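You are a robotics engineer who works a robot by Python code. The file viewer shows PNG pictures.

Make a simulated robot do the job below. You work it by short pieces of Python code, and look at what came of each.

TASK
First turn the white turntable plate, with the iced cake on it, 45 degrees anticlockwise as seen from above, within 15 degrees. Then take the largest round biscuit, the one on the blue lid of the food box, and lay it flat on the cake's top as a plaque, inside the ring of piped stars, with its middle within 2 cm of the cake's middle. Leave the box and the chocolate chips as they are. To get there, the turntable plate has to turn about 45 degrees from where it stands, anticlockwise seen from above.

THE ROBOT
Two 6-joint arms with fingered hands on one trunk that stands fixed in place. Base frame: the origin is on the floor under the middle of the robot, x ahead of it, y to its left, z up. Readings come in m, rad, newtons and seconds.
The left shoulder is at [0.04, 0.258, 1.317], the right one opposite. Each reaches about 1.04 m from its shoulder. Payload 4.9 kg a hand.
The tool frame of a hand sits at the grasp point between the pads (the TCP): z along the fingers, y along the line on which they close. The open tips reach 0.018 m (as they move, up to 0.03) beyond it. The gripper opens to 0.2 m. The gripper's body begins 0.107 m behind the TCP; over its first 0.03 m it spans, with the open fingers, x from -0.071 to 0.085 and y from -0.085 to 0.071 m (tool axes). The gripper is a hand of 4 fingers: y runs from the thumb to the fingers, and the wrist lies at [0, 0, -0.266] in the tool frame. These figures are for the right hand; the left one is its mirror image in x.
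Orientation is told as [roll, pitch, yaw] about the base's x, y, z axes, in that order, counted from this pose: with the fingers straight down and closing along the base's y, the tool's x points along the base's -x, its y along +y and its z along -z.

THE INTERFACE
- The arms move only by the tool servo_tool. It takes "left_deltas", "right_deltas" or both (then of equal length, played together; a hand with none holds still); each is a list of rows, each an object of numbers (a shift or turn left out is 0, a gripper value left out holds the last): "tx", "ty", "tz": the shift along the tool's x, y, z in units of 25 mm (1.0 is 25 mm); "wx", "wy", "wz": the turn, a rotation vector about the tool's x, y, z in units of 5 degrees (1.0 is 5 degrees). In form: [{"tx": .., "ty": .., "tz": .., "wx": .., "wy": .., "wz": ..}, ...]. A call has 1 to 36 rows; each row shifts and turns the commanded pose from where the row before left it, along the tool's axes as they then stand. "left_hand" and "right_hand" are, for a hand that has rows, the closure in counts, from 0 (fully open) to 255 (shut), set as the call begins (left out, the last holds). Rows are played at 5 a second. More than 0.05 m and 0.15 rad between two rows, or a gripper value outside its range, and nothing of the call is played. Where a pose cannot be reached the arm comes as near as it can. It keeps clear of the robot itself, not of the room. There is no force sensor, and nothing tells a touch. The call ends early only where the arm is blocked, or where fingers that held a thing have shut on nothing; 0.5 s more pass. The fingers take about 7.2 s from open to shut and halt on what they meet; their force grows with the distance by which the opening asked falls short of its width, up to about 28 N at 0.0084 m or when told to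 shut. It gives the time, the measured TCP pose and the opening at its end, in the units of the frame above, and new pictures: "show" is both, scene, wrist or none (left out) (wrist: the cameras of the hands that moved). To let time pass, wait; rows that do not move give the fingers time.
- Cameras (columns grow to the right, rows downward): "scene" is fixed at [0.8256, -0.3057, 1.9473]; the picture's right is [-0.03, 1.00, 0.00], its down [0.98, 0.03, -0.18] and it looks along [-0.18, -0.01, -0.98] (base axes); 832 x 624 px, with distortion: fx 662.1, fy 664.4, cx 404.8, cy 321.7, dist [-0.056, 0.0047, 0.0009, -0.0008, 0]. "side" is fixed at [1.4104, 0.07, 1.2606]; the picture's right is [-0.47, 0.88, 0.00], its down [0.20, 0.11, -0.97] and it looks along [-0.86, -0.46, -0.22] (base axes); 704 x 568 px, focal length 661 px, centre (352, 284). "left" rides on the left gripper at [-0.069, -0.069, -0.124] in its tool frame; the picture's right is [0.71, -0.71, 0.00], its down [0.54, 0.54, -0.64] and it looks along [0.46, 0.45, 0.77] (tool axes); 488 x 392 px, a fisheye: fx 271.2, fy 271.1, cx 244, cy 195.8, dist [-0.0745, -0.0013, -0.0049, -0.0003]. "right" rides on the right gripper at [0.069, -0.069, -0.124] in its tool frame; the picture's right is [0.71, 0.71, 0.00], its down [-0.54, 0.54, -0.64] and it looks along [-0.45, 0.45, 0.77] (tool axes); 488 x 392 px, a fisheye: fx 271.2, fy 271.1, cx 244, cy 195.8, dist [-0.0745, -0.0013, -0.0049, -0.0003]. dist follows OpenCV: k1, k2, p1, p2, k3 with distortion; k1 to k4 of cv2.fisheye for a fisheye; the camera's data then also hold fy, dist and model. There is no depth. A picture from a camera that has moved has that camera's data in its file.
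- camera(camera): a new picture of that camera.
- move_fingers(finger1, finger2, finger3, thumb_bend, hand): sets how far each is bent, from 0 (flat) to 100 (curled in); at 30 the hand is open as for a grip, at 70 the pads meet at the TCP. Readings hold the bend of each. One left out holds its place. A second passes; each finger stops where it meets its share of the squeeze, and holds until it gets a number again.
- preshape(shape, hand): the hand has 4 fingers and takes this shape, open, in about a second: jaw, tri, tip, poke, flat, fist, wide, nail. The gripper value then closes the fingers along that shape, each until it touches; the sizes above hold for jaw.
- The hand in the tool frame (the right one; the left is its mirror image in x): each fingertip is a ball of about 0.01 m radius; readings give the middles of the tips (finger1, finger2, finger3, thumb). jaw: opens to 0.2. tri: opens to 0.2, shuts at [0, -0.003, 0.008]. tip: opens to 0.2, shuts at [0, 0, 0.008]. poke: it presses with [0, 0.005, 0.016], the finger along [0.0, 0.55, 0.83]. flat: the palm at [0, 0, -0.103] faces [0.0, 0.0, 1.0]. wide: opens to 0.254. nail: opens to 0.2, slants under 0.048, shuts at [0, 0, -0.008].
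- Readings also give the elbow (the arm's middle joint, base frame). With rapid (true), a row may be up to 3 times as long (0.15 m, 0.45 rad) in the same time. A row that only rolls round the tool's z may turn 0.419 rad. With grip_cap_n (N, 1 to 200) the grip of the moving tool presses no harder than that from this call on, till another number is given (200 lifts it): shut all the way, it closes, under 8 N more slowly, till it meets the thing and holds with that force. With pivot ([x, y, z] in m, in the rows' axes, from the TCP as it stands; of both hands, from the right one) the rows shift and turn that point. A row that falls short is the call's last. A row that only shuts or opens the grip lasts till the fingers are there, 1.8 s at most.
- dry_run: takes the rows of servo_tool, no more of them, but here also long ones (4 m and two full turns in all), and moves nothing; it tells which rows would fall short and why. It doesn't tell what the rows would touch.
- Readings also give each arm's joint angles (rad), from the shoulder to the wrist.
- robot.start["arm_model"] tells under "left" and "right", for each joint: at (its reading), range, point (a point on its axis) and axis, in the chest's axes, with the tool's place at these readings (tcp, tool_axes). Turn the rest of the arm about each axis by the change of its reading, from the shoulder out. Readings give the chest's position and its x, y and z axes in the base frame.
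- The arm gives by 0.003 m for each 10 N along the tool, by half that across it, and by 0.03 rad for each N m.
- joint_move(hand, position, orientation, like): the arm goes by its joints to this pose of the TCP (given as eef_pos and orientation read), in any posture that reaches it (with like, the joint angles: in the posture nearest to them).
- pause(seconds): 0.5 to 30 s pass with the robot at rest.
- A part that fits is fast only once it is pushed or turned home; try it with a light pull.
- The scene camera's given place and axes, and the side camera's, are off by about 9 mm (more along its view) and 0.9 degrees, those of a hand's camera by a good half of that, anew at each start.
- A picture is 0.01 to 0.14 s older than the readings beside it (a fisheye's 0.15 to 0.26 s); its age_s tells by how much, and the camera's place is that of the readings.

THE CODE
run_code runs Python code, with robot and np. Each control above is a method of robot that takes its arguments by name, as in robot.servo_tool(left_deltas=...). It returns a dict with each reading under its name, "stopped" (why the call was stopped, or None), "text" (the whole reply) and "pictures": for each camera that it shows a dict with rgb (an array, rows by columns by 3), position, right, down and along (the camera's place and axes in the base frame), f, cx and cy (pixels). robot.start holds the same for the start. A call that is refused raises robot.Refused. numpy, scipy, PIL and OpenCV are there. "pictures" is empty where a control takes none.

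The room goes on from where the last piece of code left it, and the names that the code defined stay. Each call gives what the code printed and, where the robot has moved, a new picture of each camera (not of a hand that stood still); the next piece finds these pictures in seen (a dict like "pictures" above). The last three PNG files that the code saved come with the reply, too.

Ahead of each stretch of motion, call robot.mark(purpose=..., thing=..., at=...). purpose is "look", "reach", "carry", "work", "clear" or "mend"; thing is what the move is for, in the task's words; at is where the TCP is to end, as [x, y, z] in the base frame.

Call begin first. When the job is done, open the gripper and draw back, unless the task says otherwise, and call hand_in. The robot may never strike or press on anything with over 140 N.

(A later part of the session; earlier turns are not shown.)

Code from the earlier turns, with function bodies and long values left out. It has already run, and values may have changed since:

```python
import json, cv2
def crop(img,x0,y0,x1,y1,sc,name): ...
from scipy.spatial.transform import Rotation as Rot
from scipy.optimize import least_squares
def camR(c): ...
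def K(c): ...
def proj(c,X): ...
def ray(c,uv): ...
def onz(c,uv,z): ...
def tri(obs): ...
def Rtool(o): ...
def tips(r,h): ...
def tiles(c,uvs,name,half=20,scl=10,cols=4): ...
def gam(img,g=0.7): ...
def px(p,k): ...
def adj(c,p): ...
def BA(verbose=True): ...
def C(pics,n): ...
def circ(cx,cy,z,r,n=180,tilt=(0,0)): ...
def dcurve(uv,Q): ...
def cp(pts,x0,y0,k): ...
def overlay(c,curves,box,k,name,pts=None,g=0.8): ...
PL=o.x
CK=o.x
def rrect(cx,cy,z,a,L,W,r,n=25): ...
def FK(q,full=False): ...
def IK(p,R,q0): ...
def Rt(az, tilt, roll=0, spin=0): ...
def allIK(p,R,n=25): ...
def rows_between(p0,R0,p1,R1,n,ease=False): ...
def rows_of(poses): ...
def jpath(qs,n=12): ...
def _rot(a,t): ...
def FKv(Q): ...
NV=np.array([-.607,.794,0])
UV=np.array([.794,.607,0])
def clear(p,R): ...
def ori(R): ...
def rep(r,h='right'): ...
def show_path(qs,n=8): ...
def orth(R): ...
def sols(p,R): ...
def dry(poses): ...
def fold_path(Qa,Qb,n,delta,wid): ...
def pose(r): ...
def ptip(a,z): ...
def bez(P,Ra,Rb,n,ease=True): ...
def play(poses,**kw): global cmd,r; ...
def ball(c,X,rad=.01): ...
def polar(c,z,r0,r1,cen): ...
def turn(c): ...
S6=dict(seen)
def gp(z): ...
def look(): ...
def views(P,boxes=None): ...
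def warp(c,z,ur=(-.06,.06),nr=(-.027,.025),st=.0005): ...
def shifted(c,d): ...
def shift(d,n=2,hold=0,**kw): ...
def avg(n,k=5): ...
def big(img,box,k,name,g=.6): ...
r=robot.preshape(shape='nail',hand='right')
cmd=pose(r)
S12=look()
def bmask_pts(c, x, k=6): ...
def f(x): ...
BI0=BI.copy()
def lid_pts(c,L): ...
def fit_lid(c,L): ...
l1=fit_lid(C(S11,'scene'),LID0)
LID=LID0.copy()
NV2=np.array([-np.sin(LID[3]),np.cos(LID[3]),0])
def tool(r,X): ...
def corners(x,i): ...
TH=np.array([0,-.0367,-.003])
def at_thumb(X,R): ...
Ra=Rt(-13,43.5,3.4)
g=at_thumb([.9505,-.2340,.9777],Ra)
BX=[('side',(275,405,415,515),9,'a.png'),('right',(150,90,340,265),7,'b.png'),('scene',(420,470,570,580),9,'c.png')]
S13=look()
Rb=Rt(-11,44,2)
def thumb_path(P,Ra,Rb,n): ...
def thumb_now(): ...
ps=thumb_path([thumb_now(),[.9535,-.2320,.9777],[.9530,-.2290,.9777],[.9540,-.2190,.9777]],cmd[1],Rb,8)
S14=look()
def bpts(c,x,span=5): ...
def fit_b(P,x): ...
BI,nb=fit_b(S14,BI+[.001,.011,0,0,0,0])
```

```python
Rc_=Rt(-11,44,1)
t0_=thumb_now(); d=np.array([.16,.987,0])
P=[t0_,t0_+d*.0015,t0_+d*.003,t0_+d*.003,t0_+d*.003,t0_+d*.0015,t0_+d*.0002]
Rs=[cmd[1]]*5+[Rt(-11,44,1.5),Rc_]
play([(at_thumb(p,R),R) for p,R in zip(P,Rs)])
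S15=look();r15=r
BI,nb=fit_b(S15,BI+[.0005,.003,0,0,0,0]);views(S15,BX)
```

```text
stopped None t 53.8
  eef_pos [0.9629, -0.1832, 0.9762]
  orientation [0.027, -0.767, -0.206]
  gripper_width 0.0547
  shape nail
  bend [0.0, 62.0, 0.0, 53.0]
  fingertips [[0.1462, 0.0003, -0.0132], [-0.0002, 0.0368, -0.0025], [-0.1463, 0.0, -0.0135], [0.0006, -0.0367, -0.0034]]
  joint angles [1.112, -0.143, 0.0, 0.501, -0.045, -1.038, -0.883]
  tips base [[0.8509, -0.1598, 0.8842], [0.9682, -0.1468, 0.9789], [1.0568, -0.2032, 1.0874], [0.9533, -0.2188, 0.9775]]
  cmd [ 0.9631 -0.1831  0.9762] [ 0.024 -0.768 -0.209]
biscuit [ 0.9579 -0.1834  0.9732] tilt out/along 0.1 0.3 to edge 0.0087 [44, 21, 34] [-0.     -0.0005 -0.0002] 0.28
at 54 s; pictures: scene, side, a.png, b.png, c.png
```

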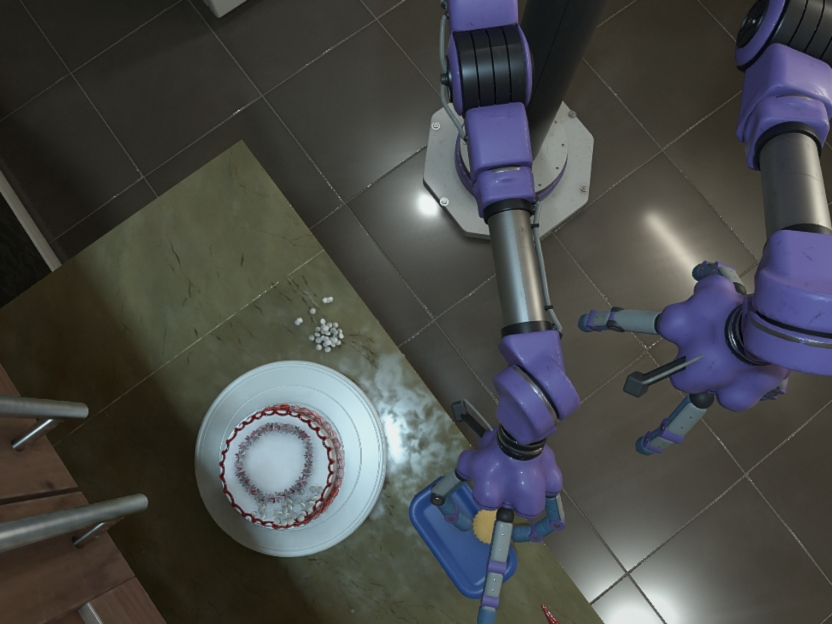

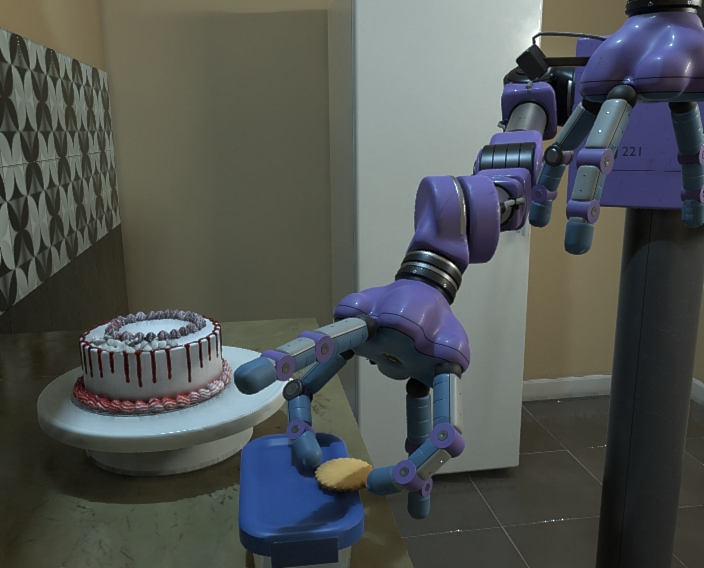

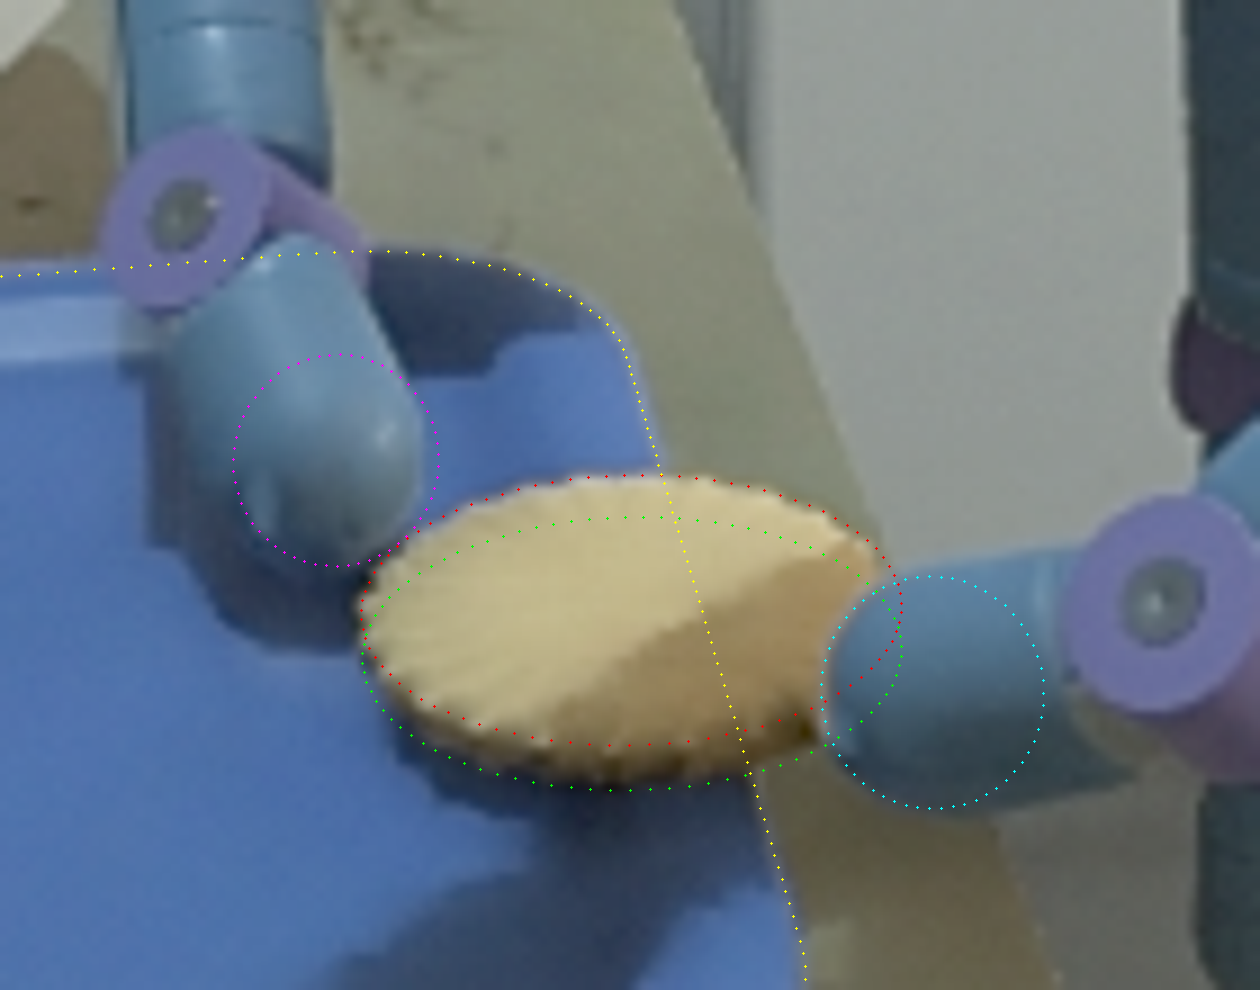

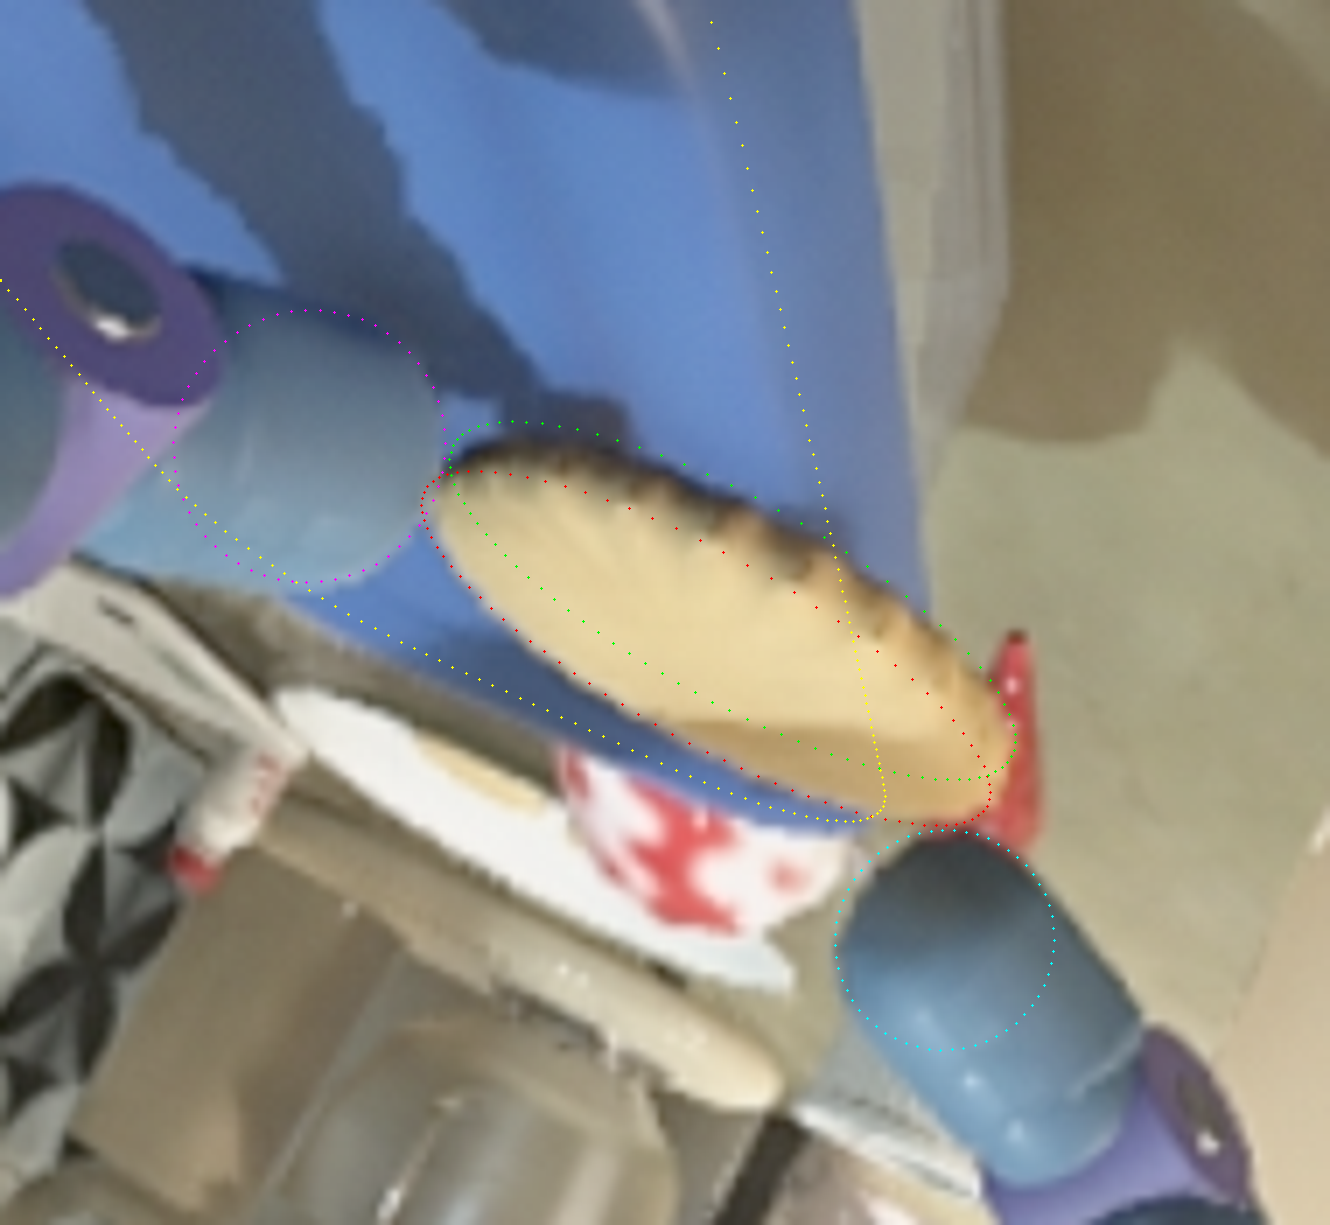

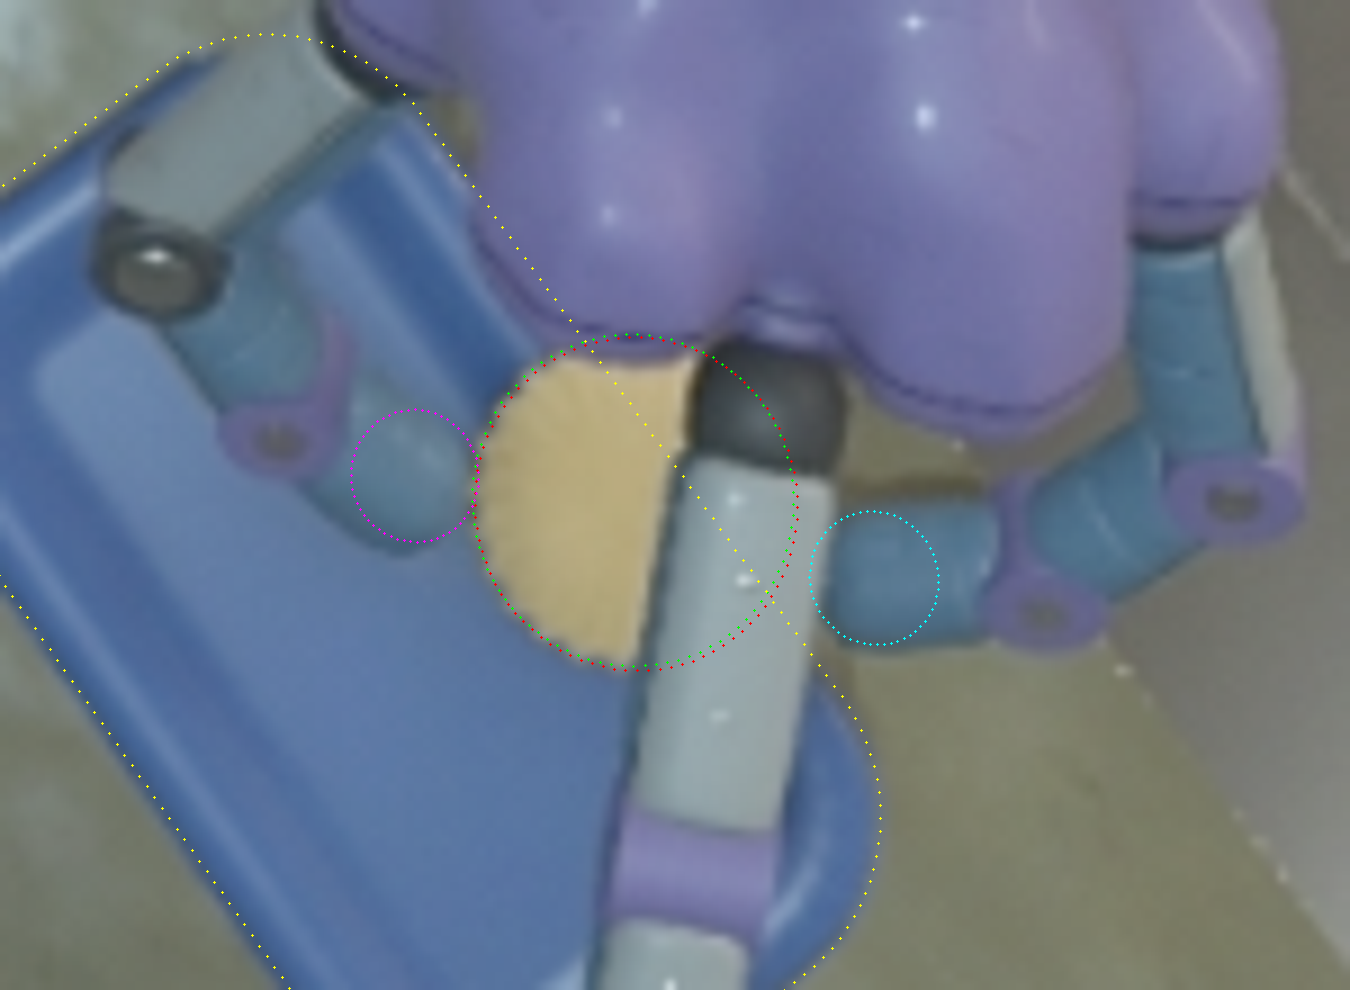

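```python
Rd=Rt(-11,44,-.8)
ps=thumb_path([thumb_now(),thumb_now()+[-.002,0,-.0028]],cmd[1],Rd,3)
robot.mark(purpose='reach',thing='largest round biscuit',at=[float(a) for a in ps[-1][0]])
play(ps)
S16=look();r16=r
BI,nb=fit_b(S16,BI)
shift([0,0,-.001],2,hold=4,right_hand=255,grip_cap_n=5)
S17=look();r17=r
BI,nb=fit_b(S17,BI);views(S17,BX)
```

```text
stopped None t 54.6
  eef_pos [0.9612, -0.183, 0.9732]
  orientation [-0.026, -0.766, -0.168]
  gripper_width 0.0547
  shape nail
  bend [0.0, 62.0, 0.0, 53.0]
  fingertips [[0.1462, 0.0003, -0.0132], [-0.0002, 0.0368, -0.0025], [-0.1463, 0.0, -0.0135], [0.0006, -0.0367, -0.0034]]
  joint angles [1.115, -0.154, 0.0, 0.483, -0.093, -1.038, -0.874]
  tips base [[0.8484, -0.1632, 0.8813], [0.9664, -0.1465, 0.9745], [1.056, -0.1987, 1.0843], [0.9517, -0.2185, 0.9759]]
  cmd [ 0.9611 -0.1832  0.9722] [-0.019 -0.768 -0.179]
biscuit [ 0.9577 -0.1837  0.9732] tilt out/along 0.1 0.4 to edge 0.0088 [46, 28, 34] [-0.0001 -0.0023  0.0001] 0.3
stopped None t 56.4
  eef_pos [0.9607, -0.182, 0.9708]
  orientation [-0.022, -0.766, -0.171]
  gripper_width 0.0464
  shape nail
  bend [19.0, 66.0, 22.0, 56.0]
  fingertips [[0.1249, 0.0002, 0.0017], [0.0, 0.0318, -0.0085], [-0.1222, -0.0001, 0.0039], [0.0001, -0.0327, -0.0076]]
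  joint angles [1.114, -0.152, 0.0, 0.482, -0.091, -1.037, -0.873]
  tips base [[0.8732, -0.1667, 0.883], [0.9608, -0.1496, 0.9764], [1.0501, -0.1976, 1.0527], [0.9494, -0.2131, 0.9767]]
  cmd [ 0.9611 -0.1832  0.9712] [-0.019 -0.768 -0.179]
biscuit [ 0.9558 -0.183   0.9748] tilt out/along -0.4 0.4 to edge 0.0071 [45, 14, 25] [-0.0001 -0.     -0.0007] 0.29
at 56 s; pictures: scene, right, side, a.png, b.png, c.png
```

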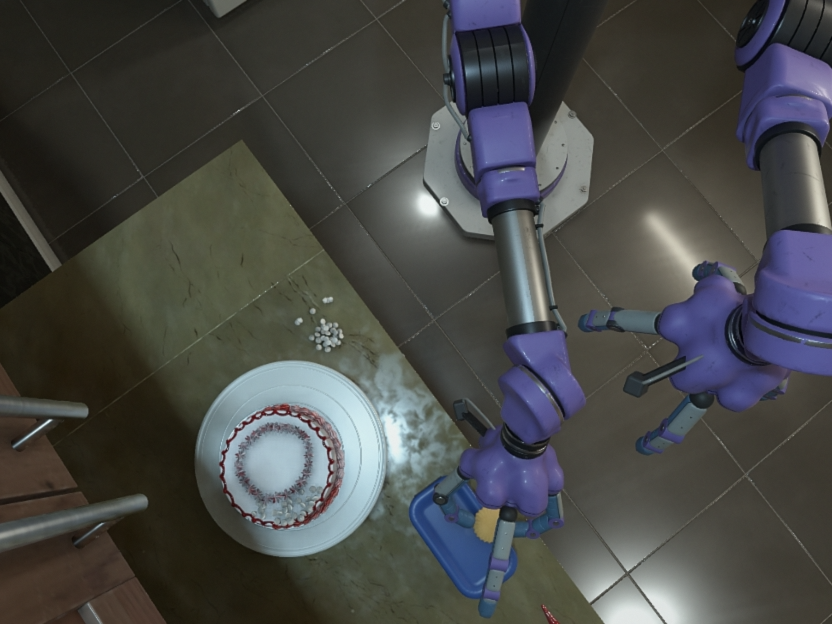

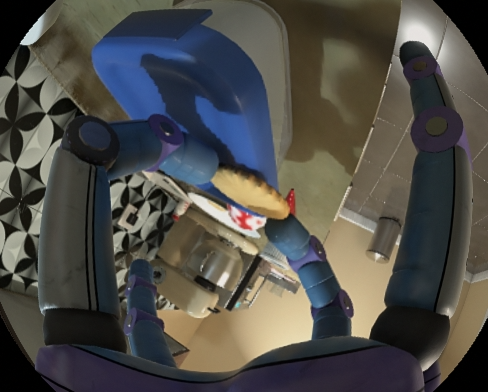

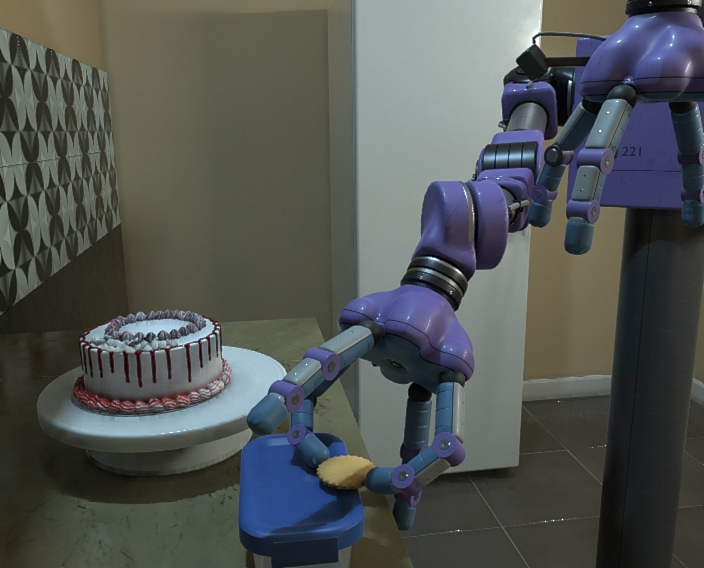

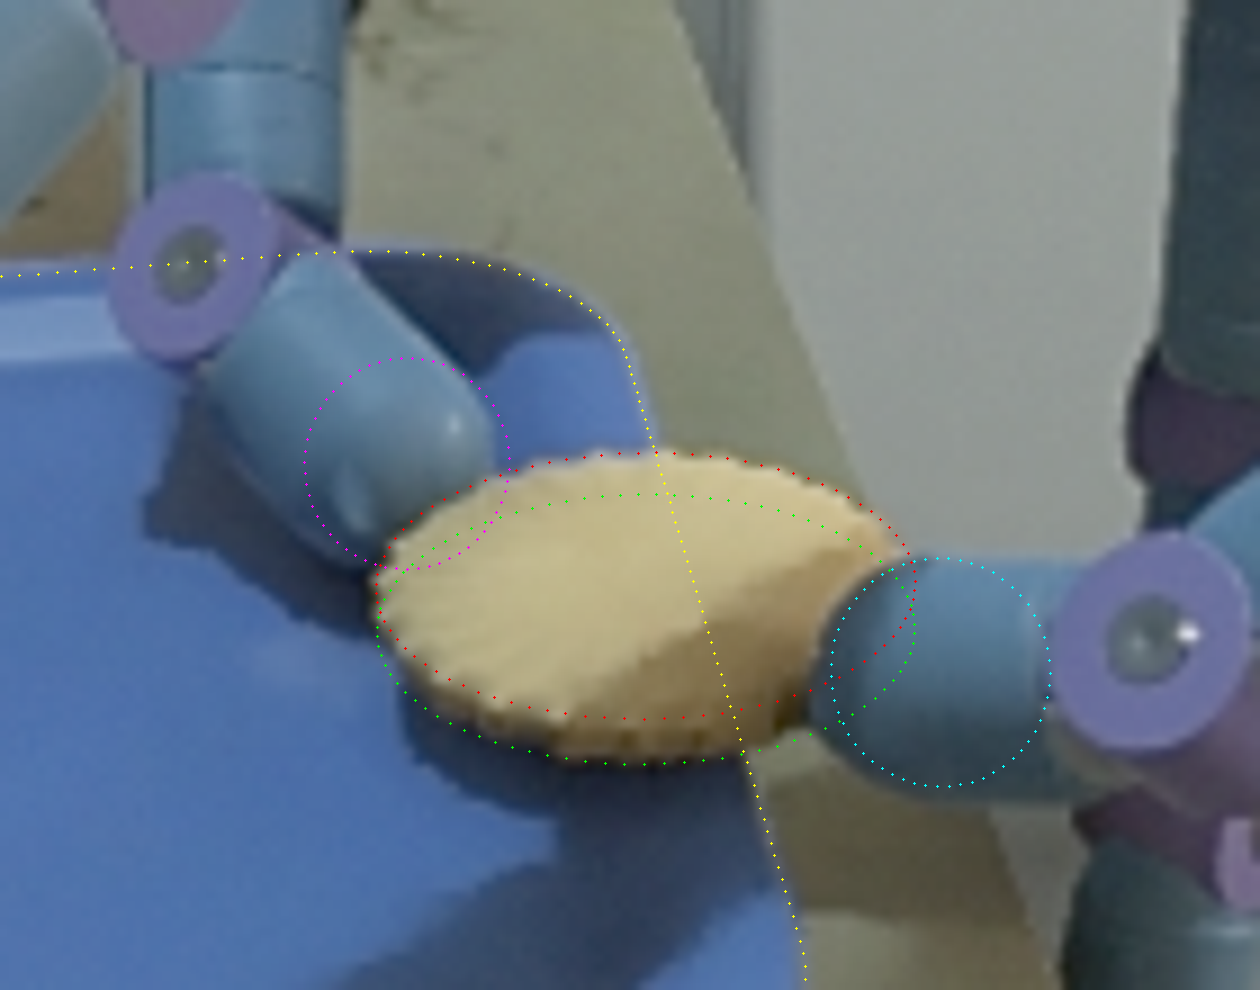

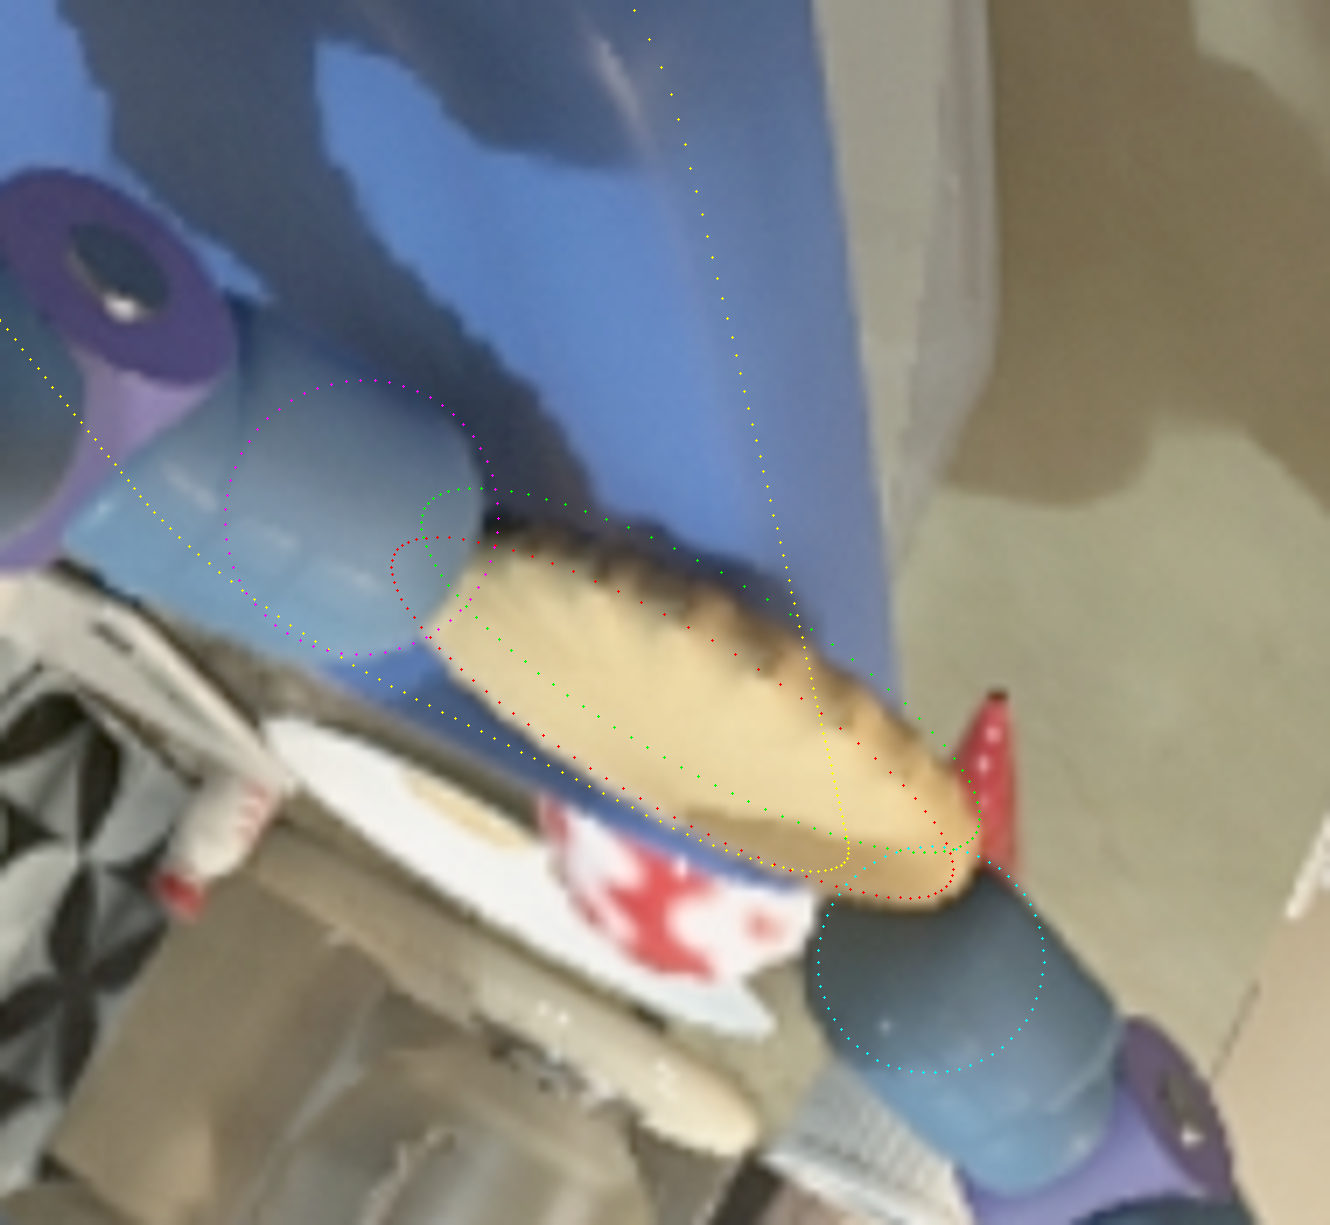

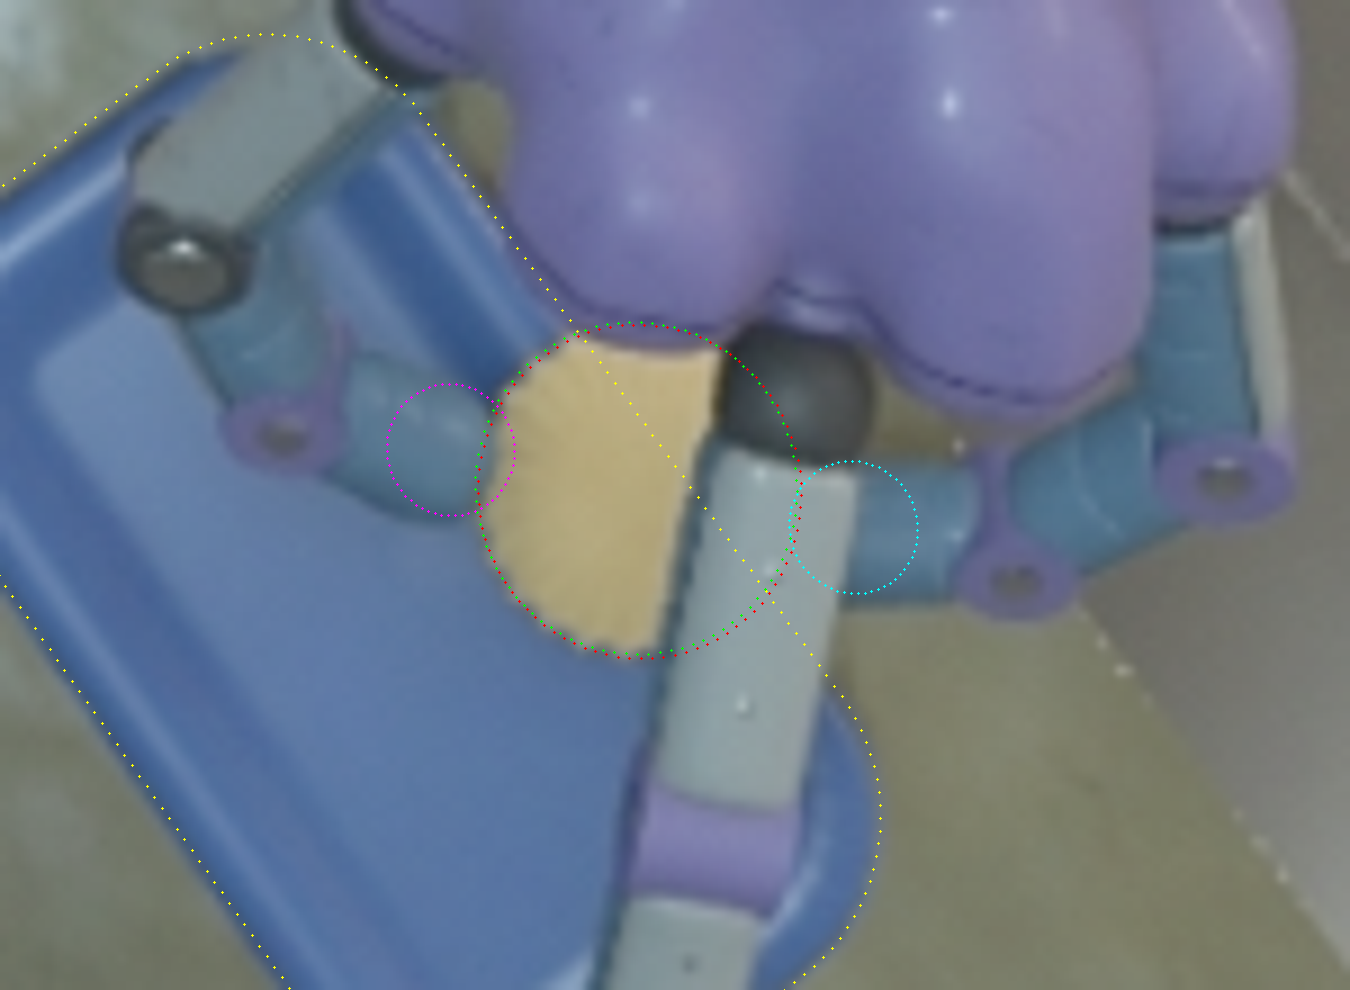

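```python
robot.mark(purpose='carry',thing='largest round biscuit',at=[.874,-.482,1.05])
p0_=cmd[0].copy()
play([(p0_+np.array([-.3,.05,1])*dz,cmd[1]) for dz in (0,.003,.008,.015,.022)])
S18=look();r18=r
BI,nb=fit_b(S18,BI+[-.0066,.001,.022,0,0,0]);print('in tool',tool(r,BI[:3]).round(4),'before',tool(r17,np.array([.9558,-.183,.9748])).round(4))
A=np.hstack([S17['right']['rgb'][130:260,170:330],S18['right']['rgb'][130:260,170:330]]);big(A,(0,0,320,130),5,'a.png',.8)
# the cake as it now stands
ang=np.radians(turn(C(S18,'scene'))[0]);print(np.degrees(ang))
CK2=CK.copy();CK2[:2]=PL[:2]+np.array([[np.cos(ang),-np.sin(ang)],[np.sin(ang),np.cos(ang)]])@(CK[:2]-PL[:2]);print(CK2)
RG=CK2[:2]+[-.009,-.002]
cur=[circ(*CK2),circ(*RG,1.0365,.042),circ(*RG,1.0465,.048)]
overlay(C(S18,'scene'),cur,(205,395,355,540),8,'b.png',pts=[CK2[:3]]);overlay(C(S18,'side'),cur,(70,295,235,375),9,'c.png',pts=[CK2[:3]])
```

```text
stopped None t 57.5
  eef_pos [0.9544, -0.1822, 0.9925]
  orientation [-0.021, -0.765, -0.173]
  gripper_width 0.0464
  shape nail
  bend [22.0, 66.0, 22.0, 56.0]
  fingertips [[0.1214, 0.0, 0.0039], [0.0, 0.0318, -0.0085], [-0.1218, 0.0005, 0.0047], [0.0001, -0.0327, -0.0076]]
  joint angles [1.068, -0.159, 0.0, 0.621, -0.044, -1.143, -0.88]
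  tips base [[0.8708, -0.1677, 0.9056], [0.9546, -0.1498, 0.9981], [1.0442, -0.1975, 1.0735], [0.9431, -0.2132, 0.9984]]
  cmd [ 0.9545 -0.1821  0.9932] [-0.019 -0.768 -0.179]
biscuit [ 0.9513 -0.1817  0.9852] tilt out/along -17.0 15.8 to edge 0.0034 [41, 7, 0] [0. 0. 0.] 0.26
in tool [0.0073 0.     0.0031] before [ 0.0006 -0.002  -0.0061]
48.5
[ 0.87723043 -0.4790393   1.03559014  0.07643827]
at 58 s; pictures: scene, right, side, a.png, b.png, c.png
```

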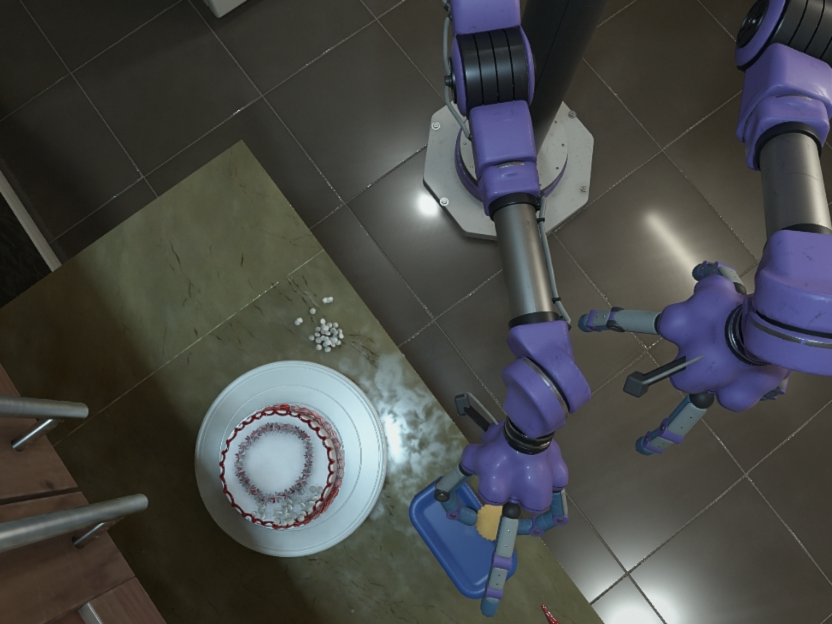

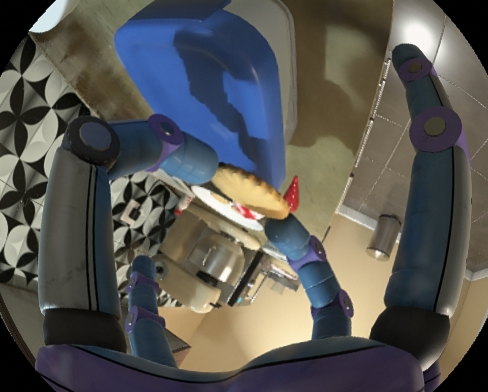

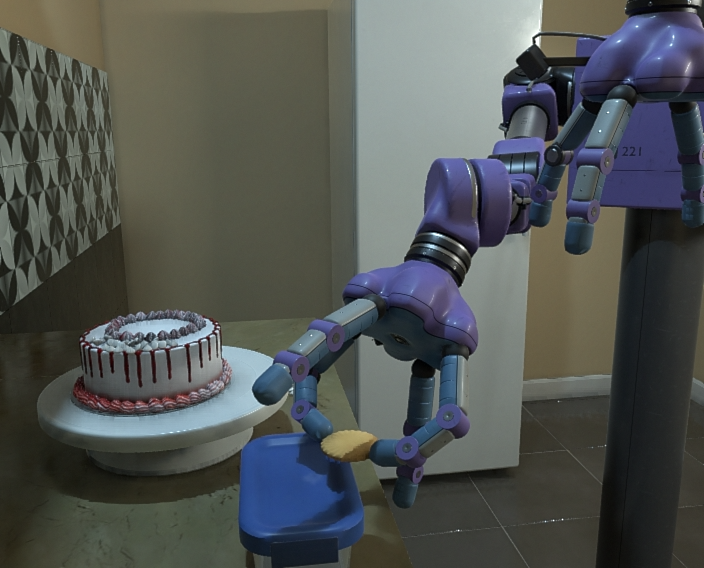

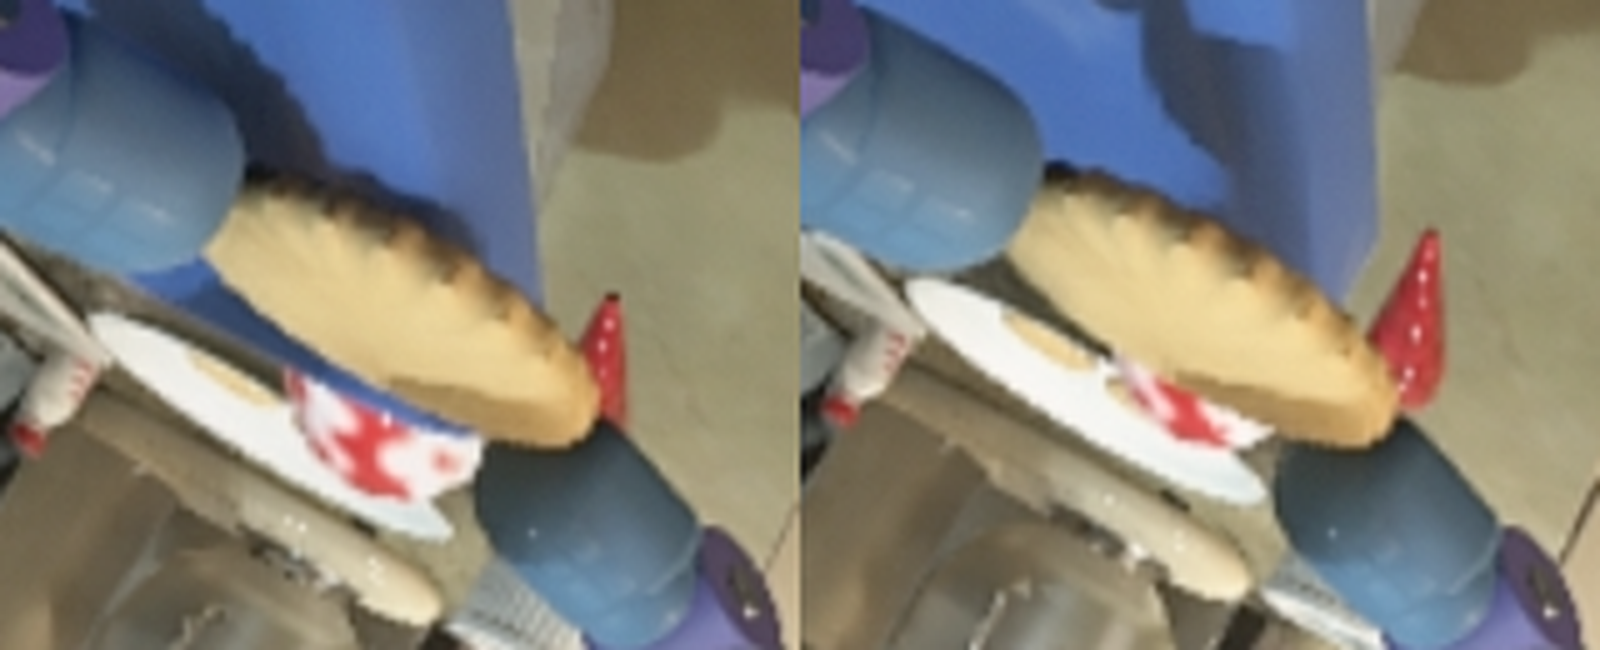

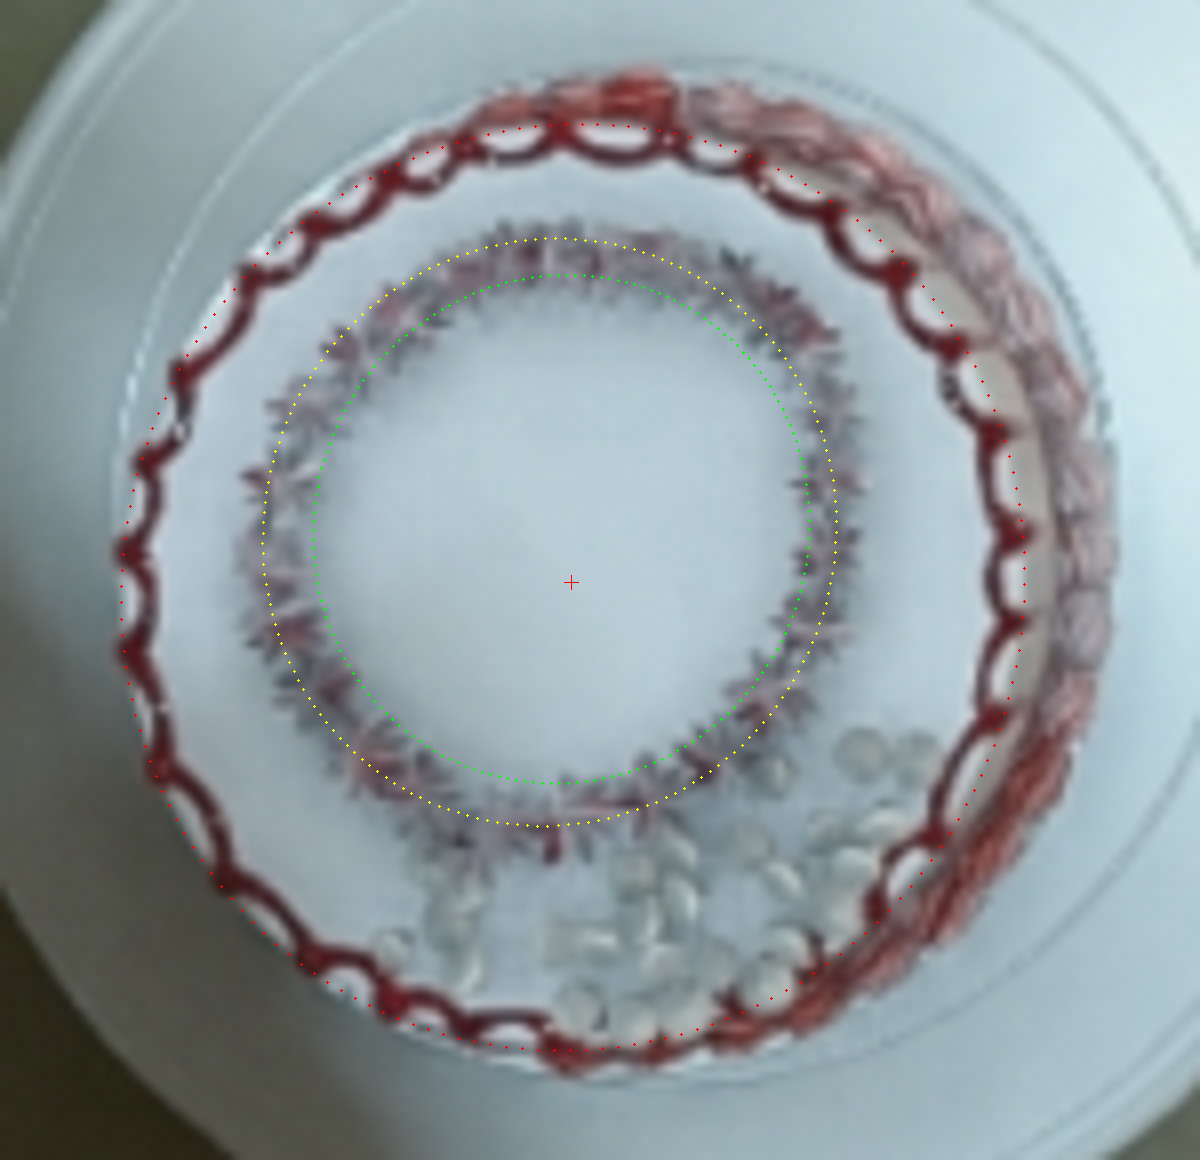

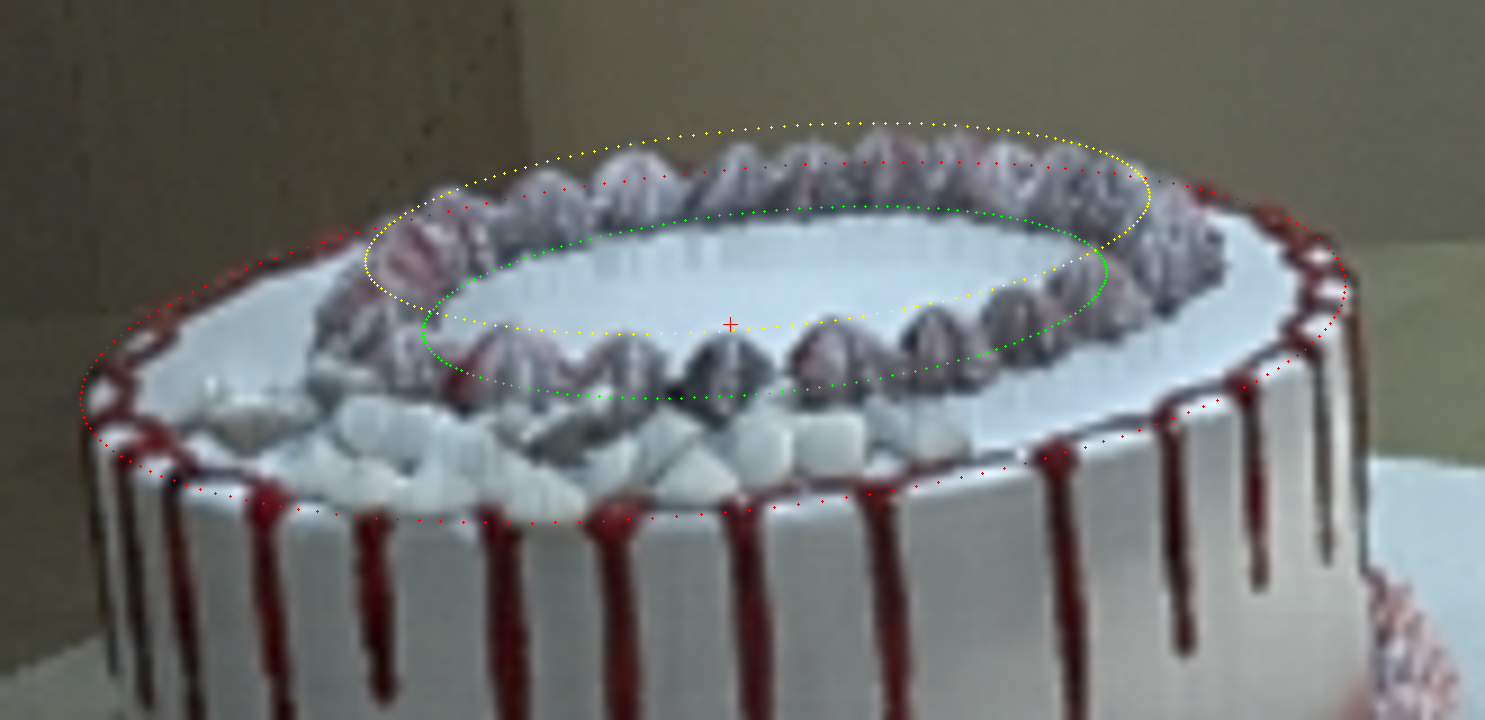

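```python
PIN=np.array([0,0,-.008]); Re=Rt(-14,24,-.5)
a=cmd[0]+cmd[1]@PIN; tgt=np.array([.8715,-.4805,1.066])
pp=bez([a,[.925,-.18,1.09],[.885,-.36,1.10],tgt+[-.002,0,.03],tgt],cmd[1],Re,24)
ps=[(p-R@PIN,R) for p,R in pp]
for p,R in ps[::2]:
    f1=p+R@[.123,0,.004]; th=p+R@[0,-.06,-.014]
    print((p+R@PIN).round(3),'f1',f1.round(3),'edge',((f1-[.5372,-.4404,0])@NV).round(3),'plate r',np.hypot(*(f1[:2]-PL[:2])).round(3),'cake r',np.hypot(*(f1[:2]-CK2[:2])).round(3),'| thumb z',th[2].round(3),'cake r',np.hypot(*(th[:2]-CK2[:2])).round(3), IK(p,R,r['right_joint angles'])[0][3].round(2))
print(dry(ps))
```

```text
[ 0.949 -0.181  0.999] f1 [ 0.87  -0.167  0.905] edge 0.015 plate r 0.304 cake r 0.312 | thumb z 1.004 cake r 0.247 0.62
[ 0.944 -0.184  1.016] f1 [ 0.863 -0.169  0.924] edge 0.018 plate r 0.303 cake r 0.31 | thumb z 1.022 cake r 0.243 0.68
[ 0.936 -0.195  1.036] f1 [ 0.854 -0.179  0.946] edge 0.015 plate r 0.292 cake r 0.301 | thumb z 1.041 cake r 0.231 0.75
[ 0.927 -0.217  1.055] f1 [ 0.842 -0.201  0.967] edge 0.005 plate r 0.272 cake r 0.28 | thumb z 1.06 cake r 0.207 0.83
[ 0.916 -0.252  1.071] f1 [ 0.828 -0.234  0.985] edge -0.013 plate r 0.24 cake r 0.25 | thumb z 1.076 cake r 0.171 0.9
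[ 0.905 -0.295  1.082] f1 [ 0.814 -0.276  1.   ] edge -0.038 plate r 0.202 cake r 0.213 | thumb z 1.087 cake r 0.127 0.94
[ 0.894 -0.341  1.088] f1 [ 0.801 -0.322  1.009] edge -0.066 plate r 0.163 cake r 0.175 | thumb z 1.094 cake r 0.08 0.95
[ 0.885 -0.387  1.09 ] f1 [ 0.79  -0.365  1.015] edge -0.094 plate r 0.13 cake r 0.143 | thumb z 1.096 cake r 0.036 0.92
[ 0.879 -0.425  1.088] f1 [ 0.781 -0.403  1.017] edge -0.118 plate r 0.108 cake r 0.123 | thumb z 1.094 cake r 0.015 0.87
[ 0.874 -0.453  1.084] f1 [ 0.774 -0.43   1.016] edge -0.135 plate r 0.099 cake r 0.114 | thumb z 1.09 cake r 0.037 0.8
[ 0.872 -0.47   1.078] f1 [ 0.77  -0.446  1.013] edge -0.146 plate r 0.097 cake r 0.112 | thumb z 1.084 cake r 0.054 0.73
[ 0.871 -0.479  1.072] f1 [ 0.768 -0.454  1.009] edge -0.151 plate r 0.098 cake r 0.112 | thumb z 1.078 cake r 0.062 0.65
[ 0.872 -0.48   1.066] f1 [ 0.767 -0.455  1.005] edge -0.151 plate r 0.099 cake r 0.113 | thumb z 1.072 cake r 0.063 0.6
every row is in reach
at 58 s; pictures: scene, side
```

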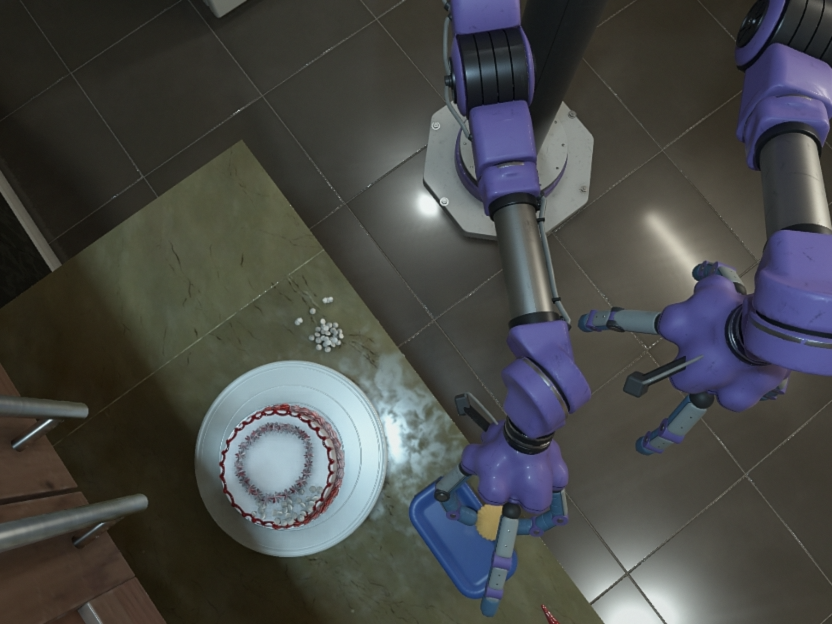

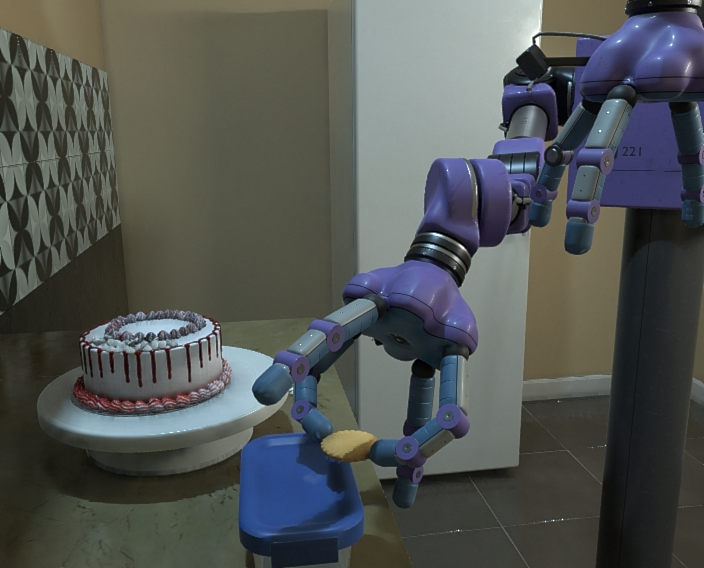

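```python
robot.mark(purpose='carry',thing='largest round biscuit',at=[float(v) for v in ps[-1][0]-[0,0,.01]])
play(ps)
S19=look();r19=r
R17=pose(r17)[1]; BT=tool(r17,np.array([.9558,-.183,.9748])); NT=R17.T@np.array([0,0,1.])
def held(r,dz=0):
    p,R=pose(r); return (circ(0,0,dz,.0255,90)@R17+BT)@R.T+p
def cviews(P):
    T=tips(r,'right')
    for n,box,k,f in [('side',(70,250,245,375),8,'a.png'),('right',(90,70,370,300),5,'b.png'),('scene',(195,385,365,545),7,'c.png')]:
        c=C(P,n); overlay(c,[held(r),circ(*CK2),circ(*RG,1.046,.047),ball(c,T[1]),ball(c,T[3])],box,k,f,g=.8)
cviews(S19);print('lowest edge',held(r,-.0045)[:,2].min())
```

```text
stopped None t 62.8
  eef_pos [0.8752, -0.4819, 1.057]
  orientation [-0.012, -0.418, -0.232]
  gripper_width 0.0459
  shape nail
  bend [22.0, 66.0, 22.0, 56.0]
  fingertips [[0.1214, 0.0, 0.0039], [0.0, 0.0318, -0.0085], [-0.1218, 0.0005, 0.0047], [0.0001, -0.0327, -0.0076]]
  joint angles [1.237, 0.274, 0.0, 0.583, 0.595, -1.695, -1.054]
  tips base [[0.7688, -0.4568, 1.0042], [0.8793, -0.4501, 1.0644], [0.9855, -0.5075, 1.1021], [0.8645, -0.5129, 1.0643]]
  cmd [ 0.8746 -0.4813  1.0587] [-0.01  -0.419 -0.24 ]
lowest edge 1.0494043722426671
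at 63 s; pictures: scene, right, side, a.png, b.png, c.png
```

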